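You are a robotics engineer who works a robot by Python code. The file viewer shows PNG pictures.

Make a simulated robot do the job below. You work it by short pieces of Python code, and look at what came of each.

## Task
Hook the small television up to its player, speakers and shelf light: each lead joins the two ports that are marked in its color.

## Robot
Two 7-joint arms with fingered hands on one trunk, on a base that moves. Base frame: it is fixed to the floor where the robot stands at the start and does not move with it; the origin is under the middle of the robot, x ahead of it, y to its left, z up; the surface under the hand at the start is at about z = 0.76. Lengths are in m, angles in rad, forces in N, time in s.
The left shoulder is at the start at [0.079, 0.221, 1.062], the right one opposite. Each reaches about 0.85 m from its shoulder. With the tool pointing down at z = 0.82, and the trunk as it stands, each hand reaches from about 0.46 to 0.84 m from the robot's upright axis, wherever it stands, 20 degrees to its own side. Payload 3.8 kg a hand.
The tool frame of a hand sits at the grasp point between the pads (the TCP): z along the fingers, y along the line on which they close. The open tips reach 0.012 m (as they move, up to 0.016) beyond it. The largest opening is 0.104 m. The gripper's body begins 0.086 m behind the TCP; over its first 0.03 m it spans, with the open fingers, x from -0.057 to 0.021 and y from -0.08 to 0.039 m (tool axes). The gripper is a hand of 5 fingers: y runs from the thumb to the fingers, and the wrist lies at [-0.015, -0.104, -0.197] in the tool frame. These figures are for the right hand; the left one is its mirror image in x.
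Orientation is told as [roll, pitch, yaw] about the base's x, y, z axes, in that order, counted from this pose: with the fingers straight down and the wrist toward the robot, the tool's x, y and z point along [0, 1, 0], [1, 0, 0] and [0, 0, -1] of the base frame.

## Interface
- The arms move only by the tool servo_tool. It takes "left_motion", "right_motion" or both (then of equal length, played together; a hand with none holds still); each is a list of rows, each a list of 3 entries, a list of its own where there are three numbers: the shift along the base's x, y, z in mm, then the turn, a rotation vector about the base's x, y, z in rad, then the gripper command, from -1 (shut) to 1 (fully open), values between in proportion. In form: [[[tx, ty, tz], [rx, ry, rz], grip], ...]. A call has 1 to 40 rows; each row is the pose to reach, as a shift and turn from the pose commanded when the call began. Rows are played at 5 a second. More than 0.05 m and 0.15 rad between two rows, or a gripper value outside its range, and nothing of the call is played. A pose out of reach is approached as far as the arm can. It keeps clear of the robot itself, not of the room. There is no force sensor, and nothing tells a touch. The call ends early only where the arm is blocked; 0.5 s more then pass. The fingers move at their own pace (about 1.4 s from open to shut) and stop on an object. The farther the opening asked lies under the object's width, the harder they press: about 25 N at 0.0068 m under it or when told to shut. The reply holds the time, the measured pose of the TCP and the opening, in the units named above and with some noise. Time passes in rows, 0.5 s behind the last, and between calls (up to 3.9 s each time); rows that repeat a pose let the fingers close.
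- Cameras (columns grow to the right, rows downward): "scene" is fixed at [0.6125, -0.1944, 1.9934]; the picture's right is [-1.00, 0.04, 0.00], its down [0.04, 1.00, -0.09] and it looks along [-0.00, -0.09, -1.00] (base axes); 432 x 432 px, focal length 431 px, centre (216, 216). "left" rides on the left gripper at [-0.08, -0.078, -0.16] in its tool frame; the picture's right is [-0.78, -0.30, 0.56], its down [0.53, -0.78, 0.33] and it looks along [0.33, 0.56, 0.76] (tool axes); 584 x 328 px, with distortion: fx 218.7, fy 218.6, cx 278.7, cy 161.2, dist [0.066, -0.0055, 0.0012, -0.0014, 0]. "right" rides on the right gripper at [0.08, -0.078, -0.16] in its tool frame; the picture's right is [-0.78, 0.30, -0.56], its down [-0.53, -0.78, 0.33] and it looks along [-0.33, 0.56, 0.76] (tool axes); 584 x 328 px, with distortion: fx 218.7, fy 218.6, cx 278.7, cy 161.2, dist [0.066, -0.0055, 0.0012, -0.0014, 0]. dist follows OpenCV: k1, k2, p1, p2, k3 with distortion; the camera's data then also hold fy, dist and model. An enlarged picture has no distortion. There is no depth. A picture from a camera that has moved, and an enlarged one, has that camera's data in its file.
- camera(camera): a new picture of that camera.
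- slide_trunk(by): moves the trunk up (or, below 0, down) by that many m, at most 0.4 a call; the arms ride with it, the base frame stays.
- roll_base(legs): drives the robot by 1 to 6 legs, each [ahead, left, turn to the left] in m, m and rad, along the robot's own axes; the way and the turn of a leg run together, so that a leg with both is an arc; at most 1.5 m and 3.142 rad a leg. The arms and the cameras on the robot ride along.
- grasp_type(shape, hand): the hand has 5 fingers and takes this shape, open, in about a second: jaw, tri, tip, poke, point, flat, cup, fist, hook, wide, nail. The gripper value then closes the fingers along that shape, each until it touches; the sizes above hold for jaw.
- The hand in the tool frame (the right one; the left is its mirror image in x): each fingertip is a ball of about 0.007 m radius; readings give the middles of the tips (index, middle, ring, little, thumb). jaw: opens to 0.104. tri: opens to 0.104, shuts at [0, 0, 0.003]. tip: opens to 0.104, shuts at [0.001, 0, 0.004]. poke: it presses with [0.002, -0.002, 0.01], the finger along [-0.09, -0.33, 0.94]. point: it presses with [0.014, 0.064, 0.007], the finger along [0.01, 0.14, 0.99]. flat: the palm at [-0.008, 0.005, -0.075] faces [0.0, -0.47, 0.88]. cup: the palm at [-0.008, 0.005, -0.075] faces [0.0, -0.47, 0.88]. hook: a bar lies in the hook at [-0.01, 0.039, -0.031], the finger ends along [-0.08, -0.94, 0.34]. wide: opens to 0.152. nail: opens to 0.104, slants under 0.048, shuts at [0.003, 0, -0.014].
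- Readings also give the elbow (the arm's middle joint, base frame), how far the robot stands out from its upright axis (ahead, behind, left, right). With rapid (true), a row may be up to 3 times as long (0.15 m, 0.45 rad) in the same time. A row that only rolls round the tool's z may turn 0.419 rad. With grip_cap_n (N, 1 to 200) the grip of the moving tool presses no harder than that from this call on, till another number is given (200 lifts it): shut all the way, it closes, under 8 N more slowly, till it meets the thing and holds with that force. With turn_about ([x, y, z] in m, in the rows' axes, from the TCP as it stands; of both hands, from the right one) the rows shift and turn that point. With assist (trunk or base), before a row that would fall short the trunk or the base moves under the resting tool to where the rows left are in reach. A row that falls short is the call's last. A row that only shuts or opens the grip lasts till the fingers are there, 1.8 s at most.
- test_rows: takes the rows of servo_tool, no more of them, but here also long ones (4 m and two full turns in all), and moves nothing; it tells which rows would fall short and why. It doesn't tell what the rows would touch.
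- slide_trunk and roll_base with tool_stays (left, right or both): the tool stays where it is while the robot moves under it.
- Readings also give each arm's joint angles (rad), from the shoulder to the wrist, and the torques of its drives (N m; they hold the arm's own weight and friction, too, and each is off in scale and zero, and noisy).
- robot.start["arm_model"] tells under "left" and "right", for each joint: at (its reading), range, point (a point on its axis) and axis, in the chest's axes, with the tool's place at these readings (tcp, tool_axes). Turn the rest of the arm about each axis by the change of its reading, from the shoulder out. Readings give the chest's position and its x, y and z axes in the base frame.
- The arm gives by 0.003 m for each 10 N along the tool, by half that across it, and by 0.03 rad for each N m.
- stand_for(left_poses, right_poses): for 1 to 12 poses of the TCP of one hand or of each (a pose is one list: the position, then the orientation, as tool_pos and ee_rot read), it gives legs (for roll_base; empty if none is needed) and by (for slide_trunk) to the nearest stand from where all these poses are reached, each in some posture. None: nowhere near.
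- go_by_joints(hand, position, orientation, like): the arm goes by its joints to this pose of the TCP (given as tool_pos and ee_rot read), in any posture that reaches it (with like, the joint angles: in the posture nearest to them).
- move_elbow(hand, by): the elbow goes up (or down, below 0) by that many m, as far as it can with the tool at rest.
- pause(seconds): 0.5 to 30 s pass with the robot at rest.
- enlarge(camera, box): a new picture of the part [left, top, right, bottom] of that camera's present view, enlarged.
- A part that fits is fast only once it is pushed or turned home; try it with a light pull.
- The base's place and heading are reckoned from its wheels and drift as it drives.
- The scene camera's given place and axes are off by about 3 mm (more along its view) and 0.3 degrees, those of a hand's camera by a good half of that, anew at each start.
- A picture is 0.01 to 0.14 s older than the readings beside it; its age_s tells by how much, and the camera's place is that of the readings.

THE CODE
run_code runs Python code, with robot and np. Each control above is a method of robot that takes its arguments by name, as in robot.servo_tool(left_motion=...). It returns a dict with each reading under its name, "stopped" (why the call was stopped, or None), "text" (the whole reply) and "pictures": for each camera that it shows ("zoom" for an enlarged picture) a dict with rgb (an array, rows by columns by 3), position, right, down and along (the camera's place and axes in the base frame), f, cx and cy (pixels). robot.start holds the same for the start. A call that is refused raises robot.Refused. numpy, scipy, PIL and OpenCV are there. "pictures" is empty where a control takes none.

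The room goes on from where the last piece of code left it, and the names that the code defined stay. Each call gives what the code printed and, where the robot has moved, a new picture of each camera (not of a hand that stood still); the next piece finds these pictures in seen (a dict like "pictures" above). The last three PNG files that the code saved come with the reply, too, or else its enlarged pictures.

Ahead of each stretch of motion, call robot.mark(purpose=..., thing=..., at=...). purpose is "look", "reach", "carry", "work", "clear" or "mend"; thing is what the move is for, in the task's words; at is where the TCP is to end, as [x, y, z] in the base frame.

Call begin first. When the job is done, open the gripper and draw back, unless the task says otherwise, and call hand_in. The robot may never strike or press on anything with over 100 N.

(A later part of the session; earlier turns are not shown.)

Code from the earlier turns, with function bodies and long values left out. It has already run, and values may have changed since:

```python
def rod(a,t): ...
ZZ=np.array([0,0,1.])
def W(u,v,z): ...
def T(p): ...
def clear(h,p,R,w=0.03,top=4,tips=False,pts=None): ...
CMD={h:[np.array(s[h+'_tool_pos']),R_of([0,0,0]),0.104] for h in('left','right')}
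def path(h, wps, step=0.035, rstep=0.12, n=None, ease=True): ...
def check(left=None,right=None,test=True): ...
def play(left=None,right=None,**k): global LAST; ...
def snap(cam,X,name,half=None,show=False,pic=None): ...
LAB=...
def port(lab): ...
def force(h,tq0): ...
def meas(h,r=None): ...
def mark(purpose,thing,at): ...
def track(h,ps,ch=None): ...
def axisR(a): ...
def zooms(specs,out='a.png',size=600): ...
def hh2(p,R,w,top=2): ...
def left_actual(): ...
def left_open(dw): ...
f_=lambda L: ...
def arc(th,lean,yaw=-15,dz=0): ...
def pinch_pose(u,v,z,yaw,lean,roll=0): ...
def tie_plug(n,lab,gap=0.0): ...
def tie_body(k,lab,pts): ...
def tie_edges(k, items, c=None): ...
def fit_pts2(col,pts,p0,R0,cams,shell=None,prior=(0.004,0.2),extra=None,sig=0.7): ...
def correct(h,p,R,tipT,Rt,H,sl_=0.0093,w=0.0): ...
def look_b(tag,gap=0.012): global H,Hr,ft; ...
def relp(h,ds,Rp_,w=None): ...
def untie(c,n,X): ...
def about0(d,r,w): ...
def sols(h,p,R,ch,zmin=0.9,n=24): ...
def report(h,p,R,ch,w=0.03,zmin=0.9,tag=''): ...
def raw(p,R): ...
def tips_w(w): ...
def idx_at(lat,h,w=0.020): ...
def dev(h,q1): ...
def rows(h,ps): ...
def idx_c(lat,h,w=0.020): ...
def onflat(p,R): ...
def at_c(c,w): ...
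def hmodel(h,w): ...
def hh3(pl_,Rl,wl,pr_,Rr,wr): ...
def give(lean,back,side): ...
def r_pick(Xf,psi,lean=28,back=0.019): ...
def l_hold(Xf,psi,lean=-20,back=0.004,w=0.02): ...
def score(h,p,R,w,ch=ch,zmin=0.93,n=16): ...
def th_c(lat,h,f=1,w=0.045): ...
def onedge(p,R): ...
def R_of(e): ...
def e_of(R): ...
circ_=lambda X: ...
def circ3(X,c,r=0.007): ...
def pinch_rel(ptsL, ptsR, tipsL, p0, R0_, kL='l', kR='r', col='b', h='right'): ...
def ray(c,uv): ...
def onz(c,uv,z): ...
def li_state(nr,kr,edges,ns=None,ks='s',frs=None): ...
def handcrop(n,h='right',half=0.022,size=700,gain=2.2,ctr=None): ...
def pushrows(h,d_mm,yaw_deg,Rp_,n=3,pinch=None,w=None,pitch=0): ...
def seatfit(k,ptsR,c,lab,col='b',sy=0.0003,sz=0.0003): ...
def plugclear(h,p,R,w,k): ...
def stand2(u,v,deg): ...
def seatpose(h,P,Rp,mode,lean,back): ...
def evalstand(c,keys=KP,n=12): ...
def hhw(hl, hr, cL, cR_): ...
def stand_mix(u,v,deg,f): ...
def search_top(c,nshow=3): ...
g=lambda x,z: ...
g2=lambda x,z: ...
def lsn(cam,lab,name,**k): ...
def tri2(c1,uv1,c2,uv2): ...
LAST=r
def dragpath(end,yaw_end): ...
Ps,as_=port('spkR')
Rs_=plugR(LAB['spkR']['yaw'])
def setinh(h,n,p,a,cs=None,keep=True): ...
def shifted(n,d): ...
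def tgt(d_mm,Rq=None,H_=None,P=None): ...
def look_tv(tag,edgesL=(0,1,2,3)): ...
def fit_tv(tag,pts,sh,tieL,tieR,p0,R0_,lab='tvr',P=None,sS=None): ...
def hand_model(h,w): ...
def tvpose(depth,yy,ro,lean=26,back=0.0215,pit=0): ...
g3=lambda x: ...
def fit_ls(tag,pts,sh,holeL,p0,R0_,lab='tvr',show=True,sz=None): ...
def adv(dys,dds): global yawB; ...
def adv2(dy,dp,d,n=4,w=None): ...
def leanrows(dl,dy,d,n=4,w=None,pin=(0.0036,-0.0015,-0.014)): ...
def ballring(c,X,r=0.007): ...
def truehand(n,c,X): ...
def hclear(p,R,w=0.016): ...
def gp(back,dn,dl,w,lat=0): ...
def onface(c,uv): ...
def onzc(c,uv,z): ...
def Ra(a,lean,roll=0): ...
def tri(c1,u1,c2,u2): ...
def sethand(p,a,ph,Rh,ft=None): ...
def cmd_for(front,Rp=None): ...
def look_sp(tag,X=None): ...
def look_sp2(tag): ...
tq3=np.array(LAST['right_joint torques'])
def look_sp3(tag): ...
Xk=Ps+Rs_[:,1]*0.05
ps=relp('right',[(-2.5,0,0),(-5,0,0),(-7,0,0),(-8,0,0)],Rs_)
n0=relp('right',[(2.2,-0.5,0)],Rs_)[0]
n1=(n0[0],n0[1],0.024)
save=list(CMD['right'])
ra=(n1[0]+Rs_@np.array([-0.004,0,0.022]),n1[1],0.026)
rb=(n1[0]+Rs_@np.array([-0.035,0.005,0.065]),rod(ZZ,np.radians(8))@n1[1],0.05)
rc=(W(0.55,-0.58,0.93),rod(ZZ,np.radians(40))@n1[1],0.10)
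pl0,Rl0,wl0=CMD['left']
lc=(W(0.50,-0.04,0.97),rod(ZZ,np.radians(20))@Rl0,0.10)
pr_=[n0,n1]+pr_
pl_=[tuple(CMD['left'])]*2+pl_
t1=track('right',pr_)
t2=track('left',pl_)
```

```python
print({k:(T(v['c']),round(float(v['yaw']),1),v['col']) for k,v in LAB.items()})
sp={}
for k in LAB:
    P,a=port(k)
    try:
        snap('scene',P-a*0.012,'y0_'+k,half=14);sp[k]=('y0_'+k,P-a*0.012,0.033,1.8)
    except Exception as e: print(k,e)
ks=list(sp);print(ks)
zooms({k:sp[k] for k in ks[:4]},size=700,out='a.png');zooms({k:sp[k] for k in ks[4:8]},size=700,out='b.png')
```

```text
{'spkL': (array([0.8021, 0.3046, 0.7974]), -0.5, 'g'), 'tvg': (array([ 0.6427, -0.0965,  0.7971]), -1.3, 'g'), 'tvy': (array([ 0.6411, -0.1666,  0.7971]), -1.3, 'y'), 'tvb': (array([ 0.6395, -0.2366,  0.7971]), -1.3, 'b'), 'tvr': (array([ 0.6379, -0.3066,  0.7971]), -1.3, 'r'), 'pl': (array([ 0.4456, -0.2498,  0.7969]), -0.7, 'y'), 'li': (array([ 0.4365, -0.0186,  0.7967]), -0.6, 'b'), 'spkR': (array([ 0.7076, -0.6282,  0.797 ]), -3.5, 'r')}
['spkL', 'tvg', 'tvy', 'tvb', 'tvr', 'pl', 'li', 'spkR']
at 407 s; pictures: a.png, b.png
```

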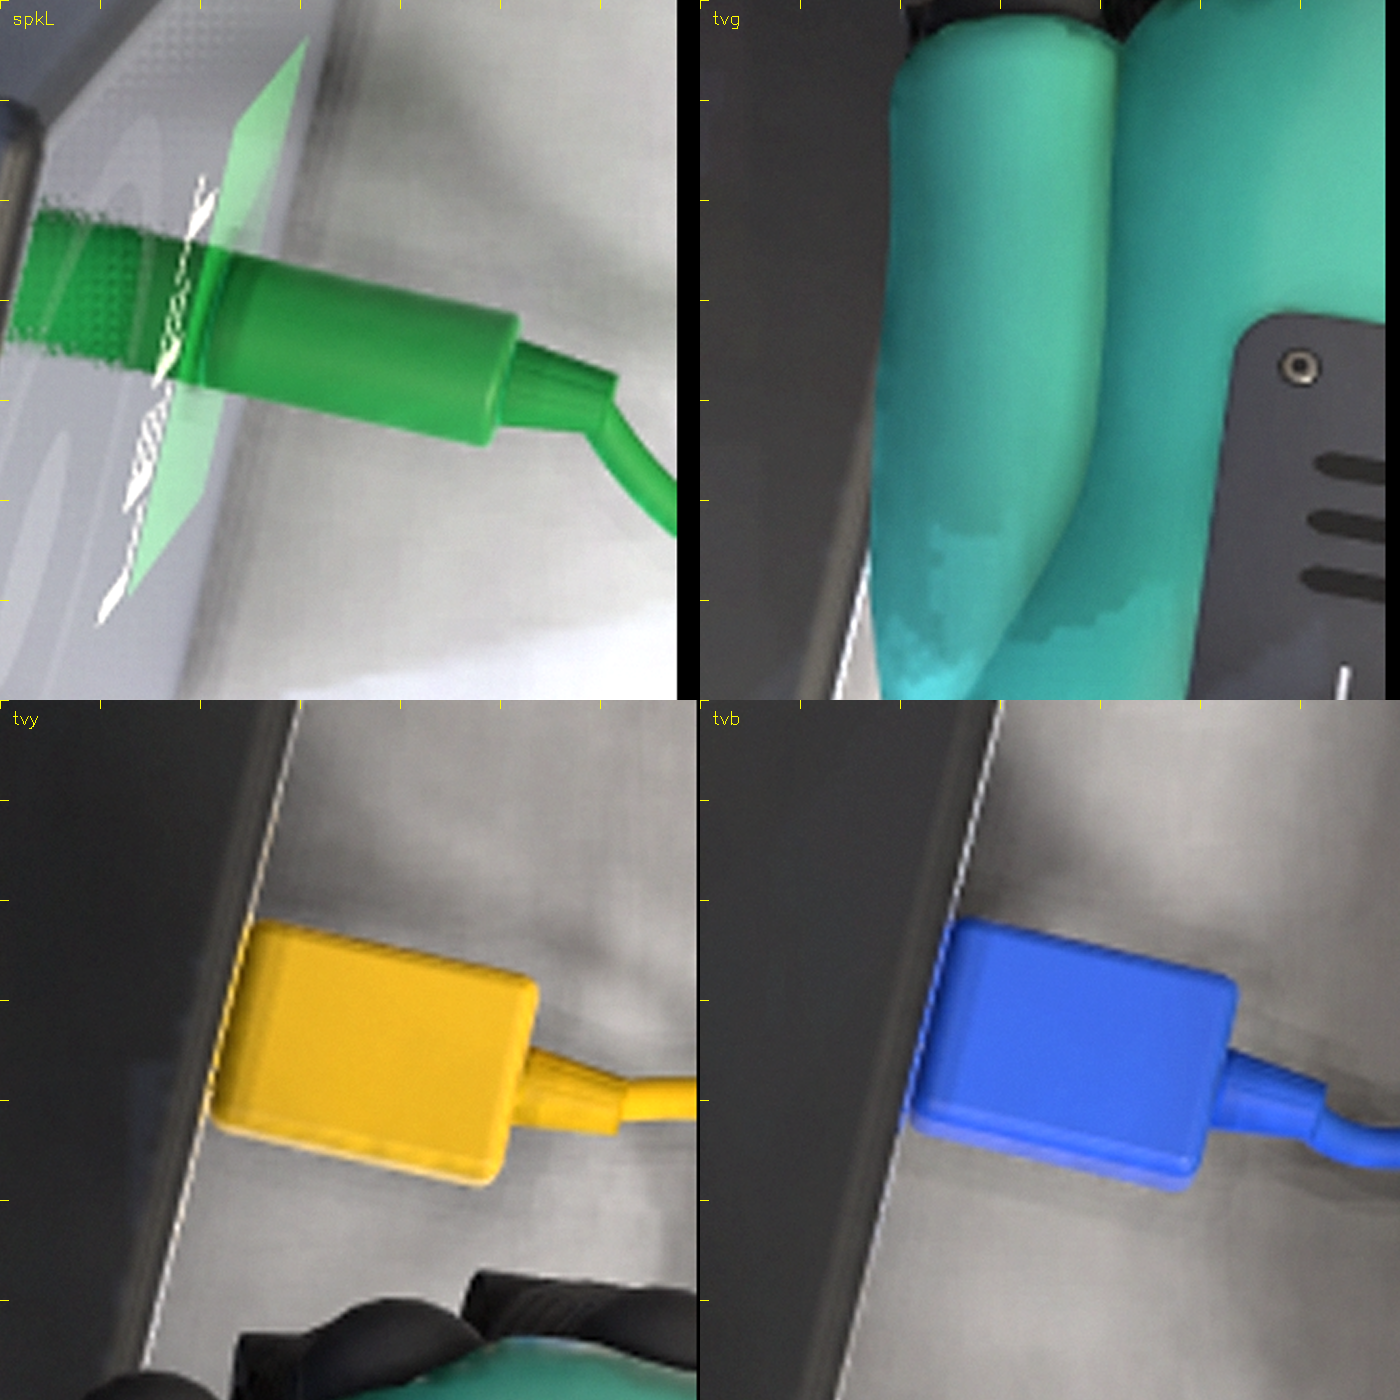

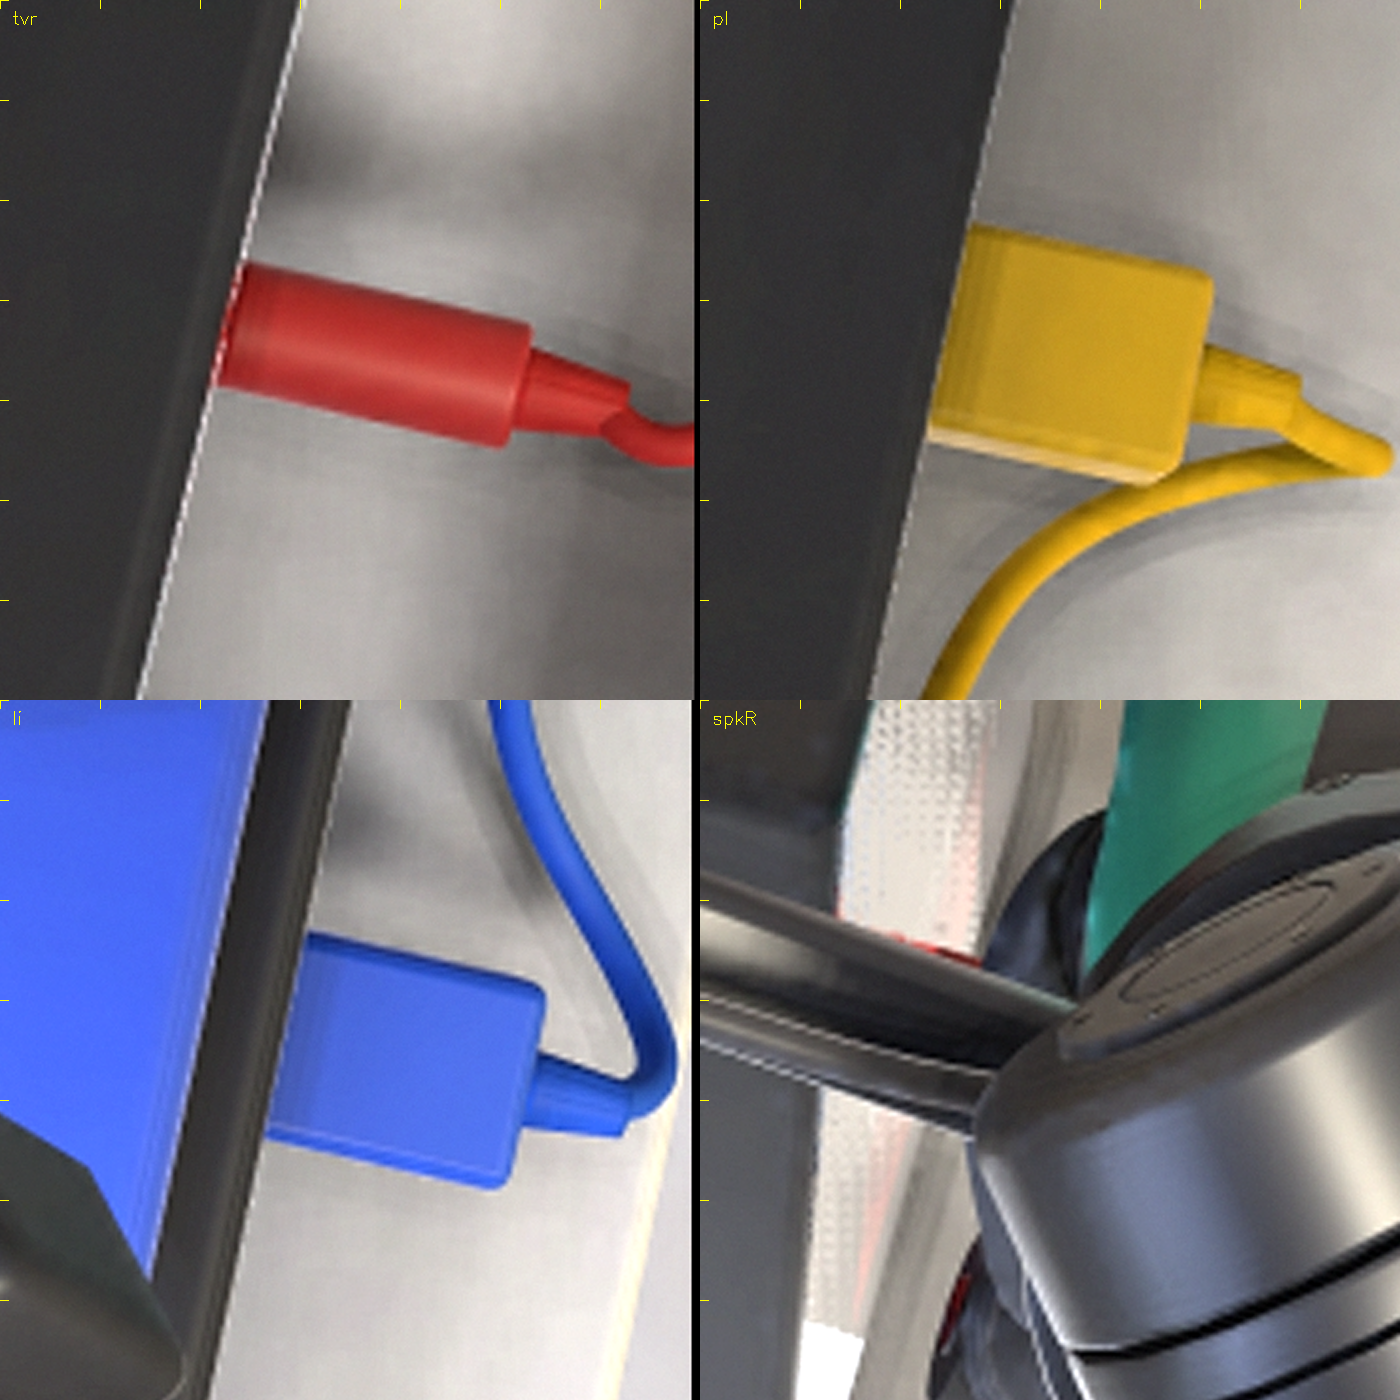

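```python
mark('clear','red lead at the right speaker',pr_[-1][0])
_=play(right=pr_[:2],grip_cap_n=200)
_=play(left=pl_[2:],right=pr_[2:])
sp={}
for k in LAB:
    P,a=port(k)
    snap('scene',P-a*0.012,'y1_'+k,half=14);sp[k]=('y1_'+k,P-a*0.012,0.033,1.8)
ks=list(sp)
zooms({k:sp[k] for k in ks[:4]},size=700,out='a.png');zooms({k:sp[k] for k in ks[4:8]},size=700,out='b.png')
```

```text
right T [ 0.6887 -0.6296  0.7852] err mm [-2.  -2.5 -0.2] rot [ 0.004  0.002 -0.005] w 0.024 q [ 1.68  0.19 -1.63  1.18  0.92 -1.81  2.4 ] elb [ 0.39 -0.7   1.02]
left T [ 0.5012 -0.0391  0.9695] err mm [ 1.2  0.9 -0.5] rot [-0.     0.     0.001] w 0.0983 q [ 1.53  2.49 -1.16  2.24  2.54 -1.22 -1.22] elb [0.13 0.08 1.13]
right T [ 0.5474 -0.5805  0.9286] err mm [-2.6 -0.5 -1.4] rot [-0.002 -0.001 -0.004] w 0.096 q [ 2.04  0.66 -1.6   2.17  1.15 -1.8   2.16] elb [ 0.3  -0.81  1.12]
at 412 s; pictures: scene, right, left, a.png, b.png
```

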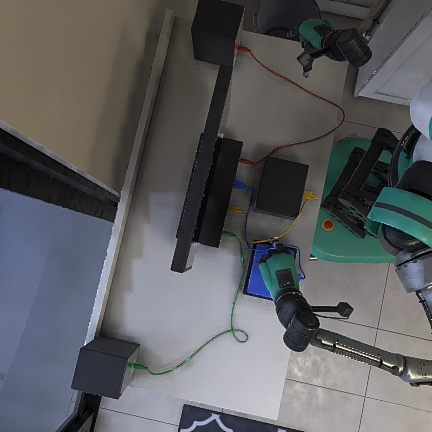

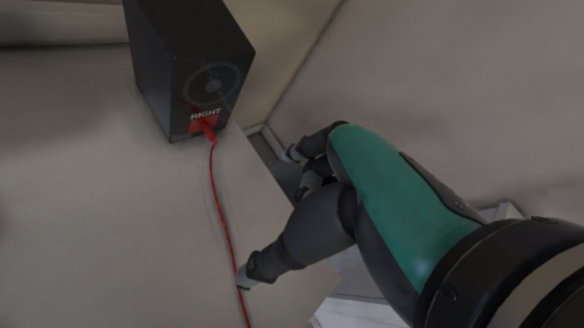

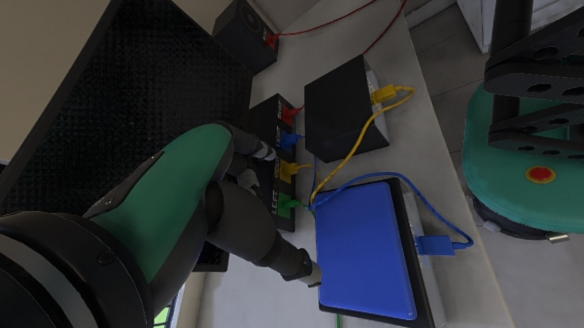

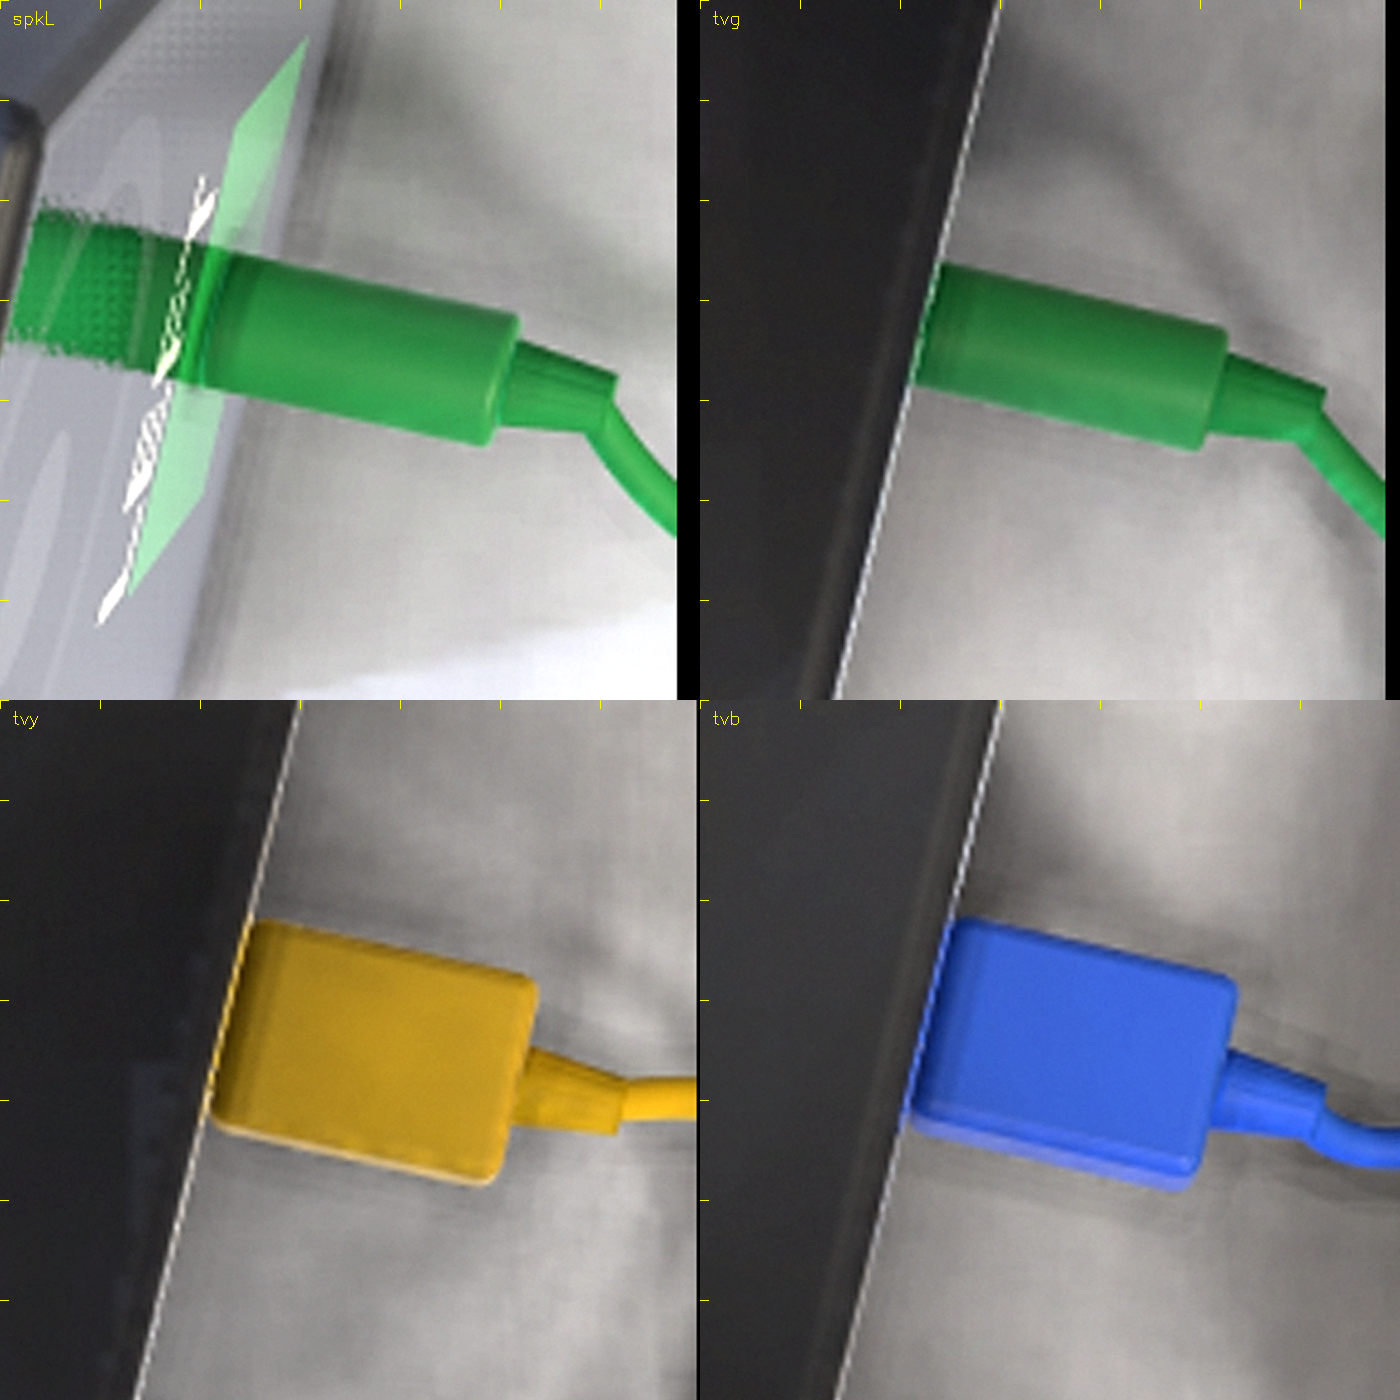

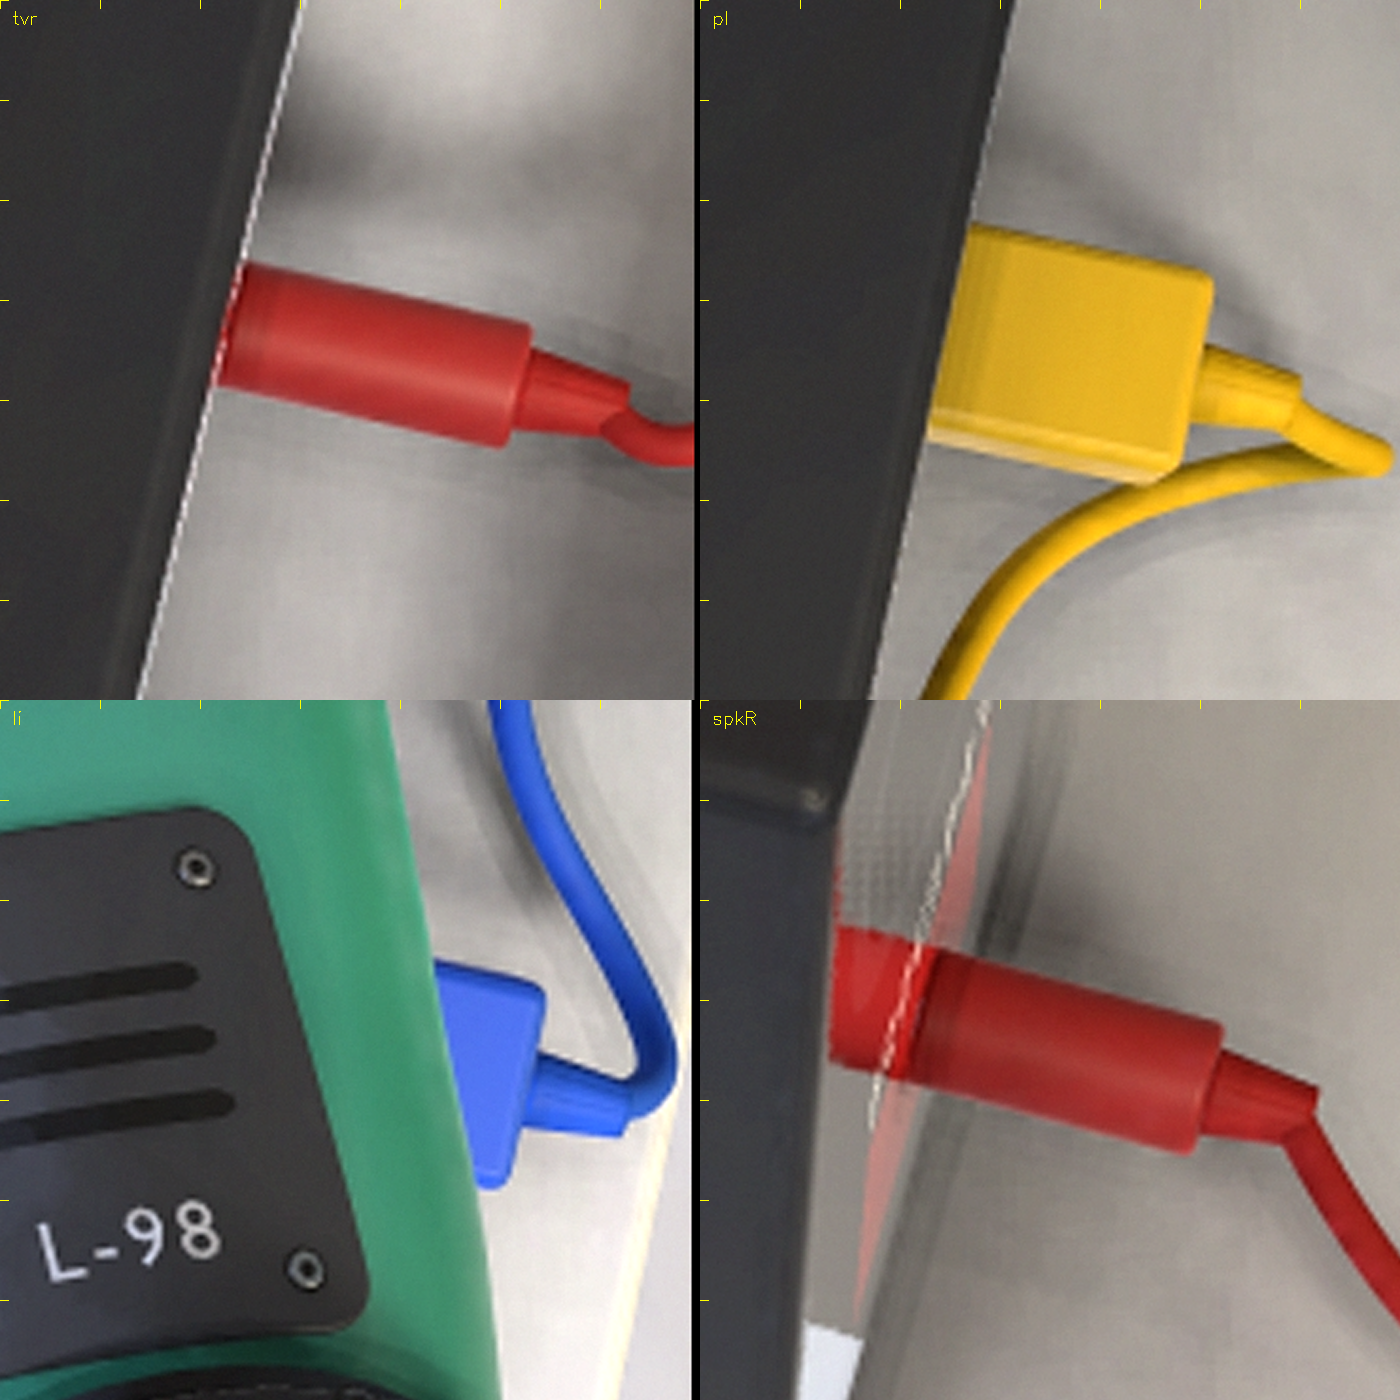

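```python
sp={}
for k,cam,hf in (('li','left',35),('pl','left',25),('tvy','left',40),('spkR','right',24)):
    P,a=port(k);snap(cam,P-a*0.008,'y2_'+k,half=hf);sp[k]=('y2_'+k,P-a*0.008,0.028 if k!='tvy' else 0.05,2.0)
zooms(sp,size=800)
print(LAST['left_width'],LAST['right_width'],f_(clear('left',*meas('left'),0.1,3)),f_(clear('right',*meas('right'),0.1,3)))
```

```text
0.0983 0.096 95:lens/ttip 117:light/ttip 140:screen/little 111:Rspk/index 132:screen/cam 174:table/thumb
at 412 s; pictures: a.png
```

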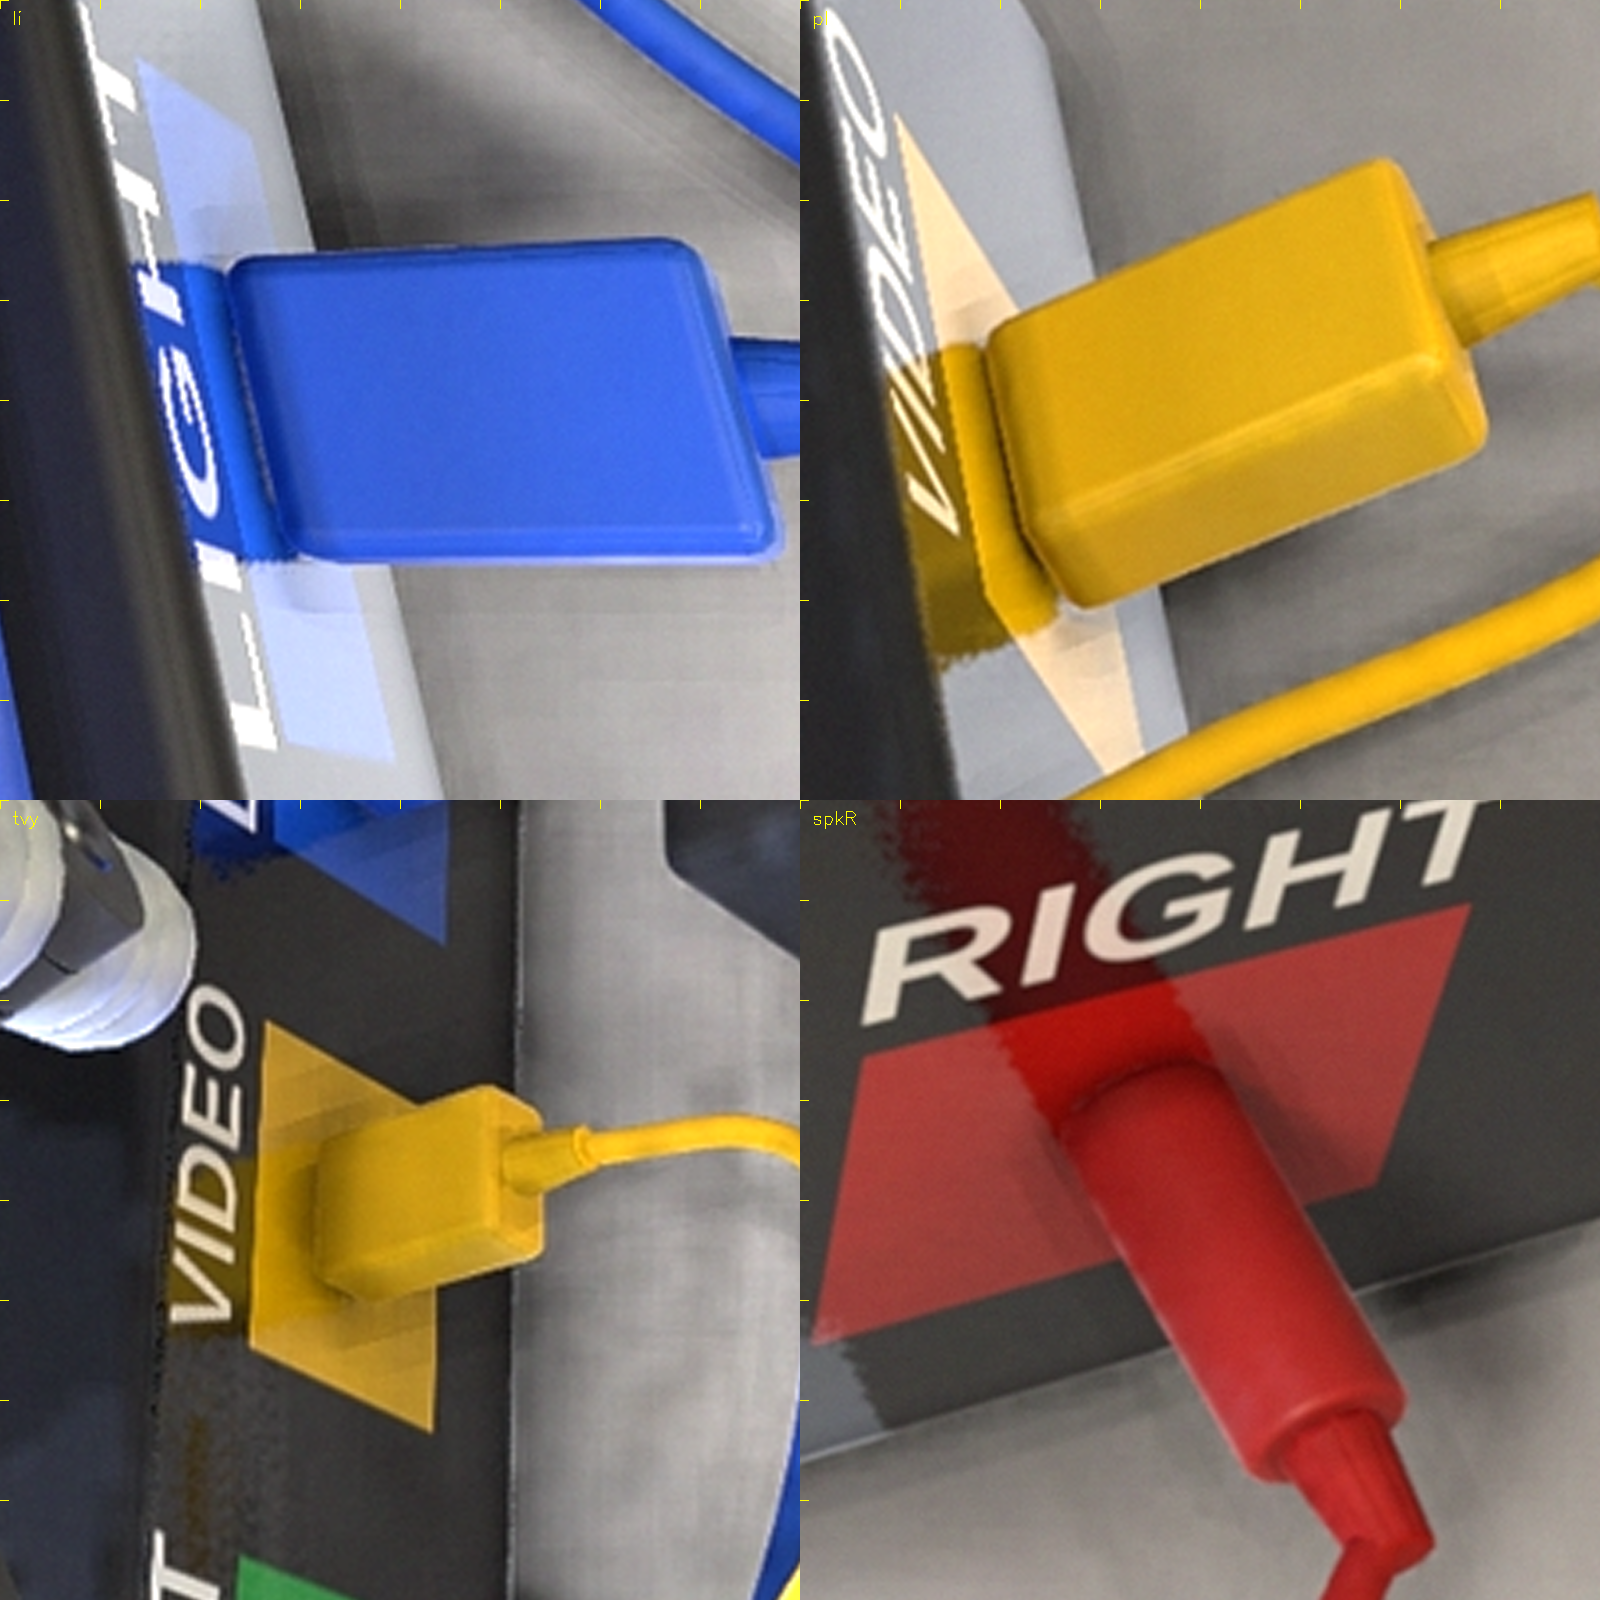

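Request:
hand_in()

```text
Handed in.
```

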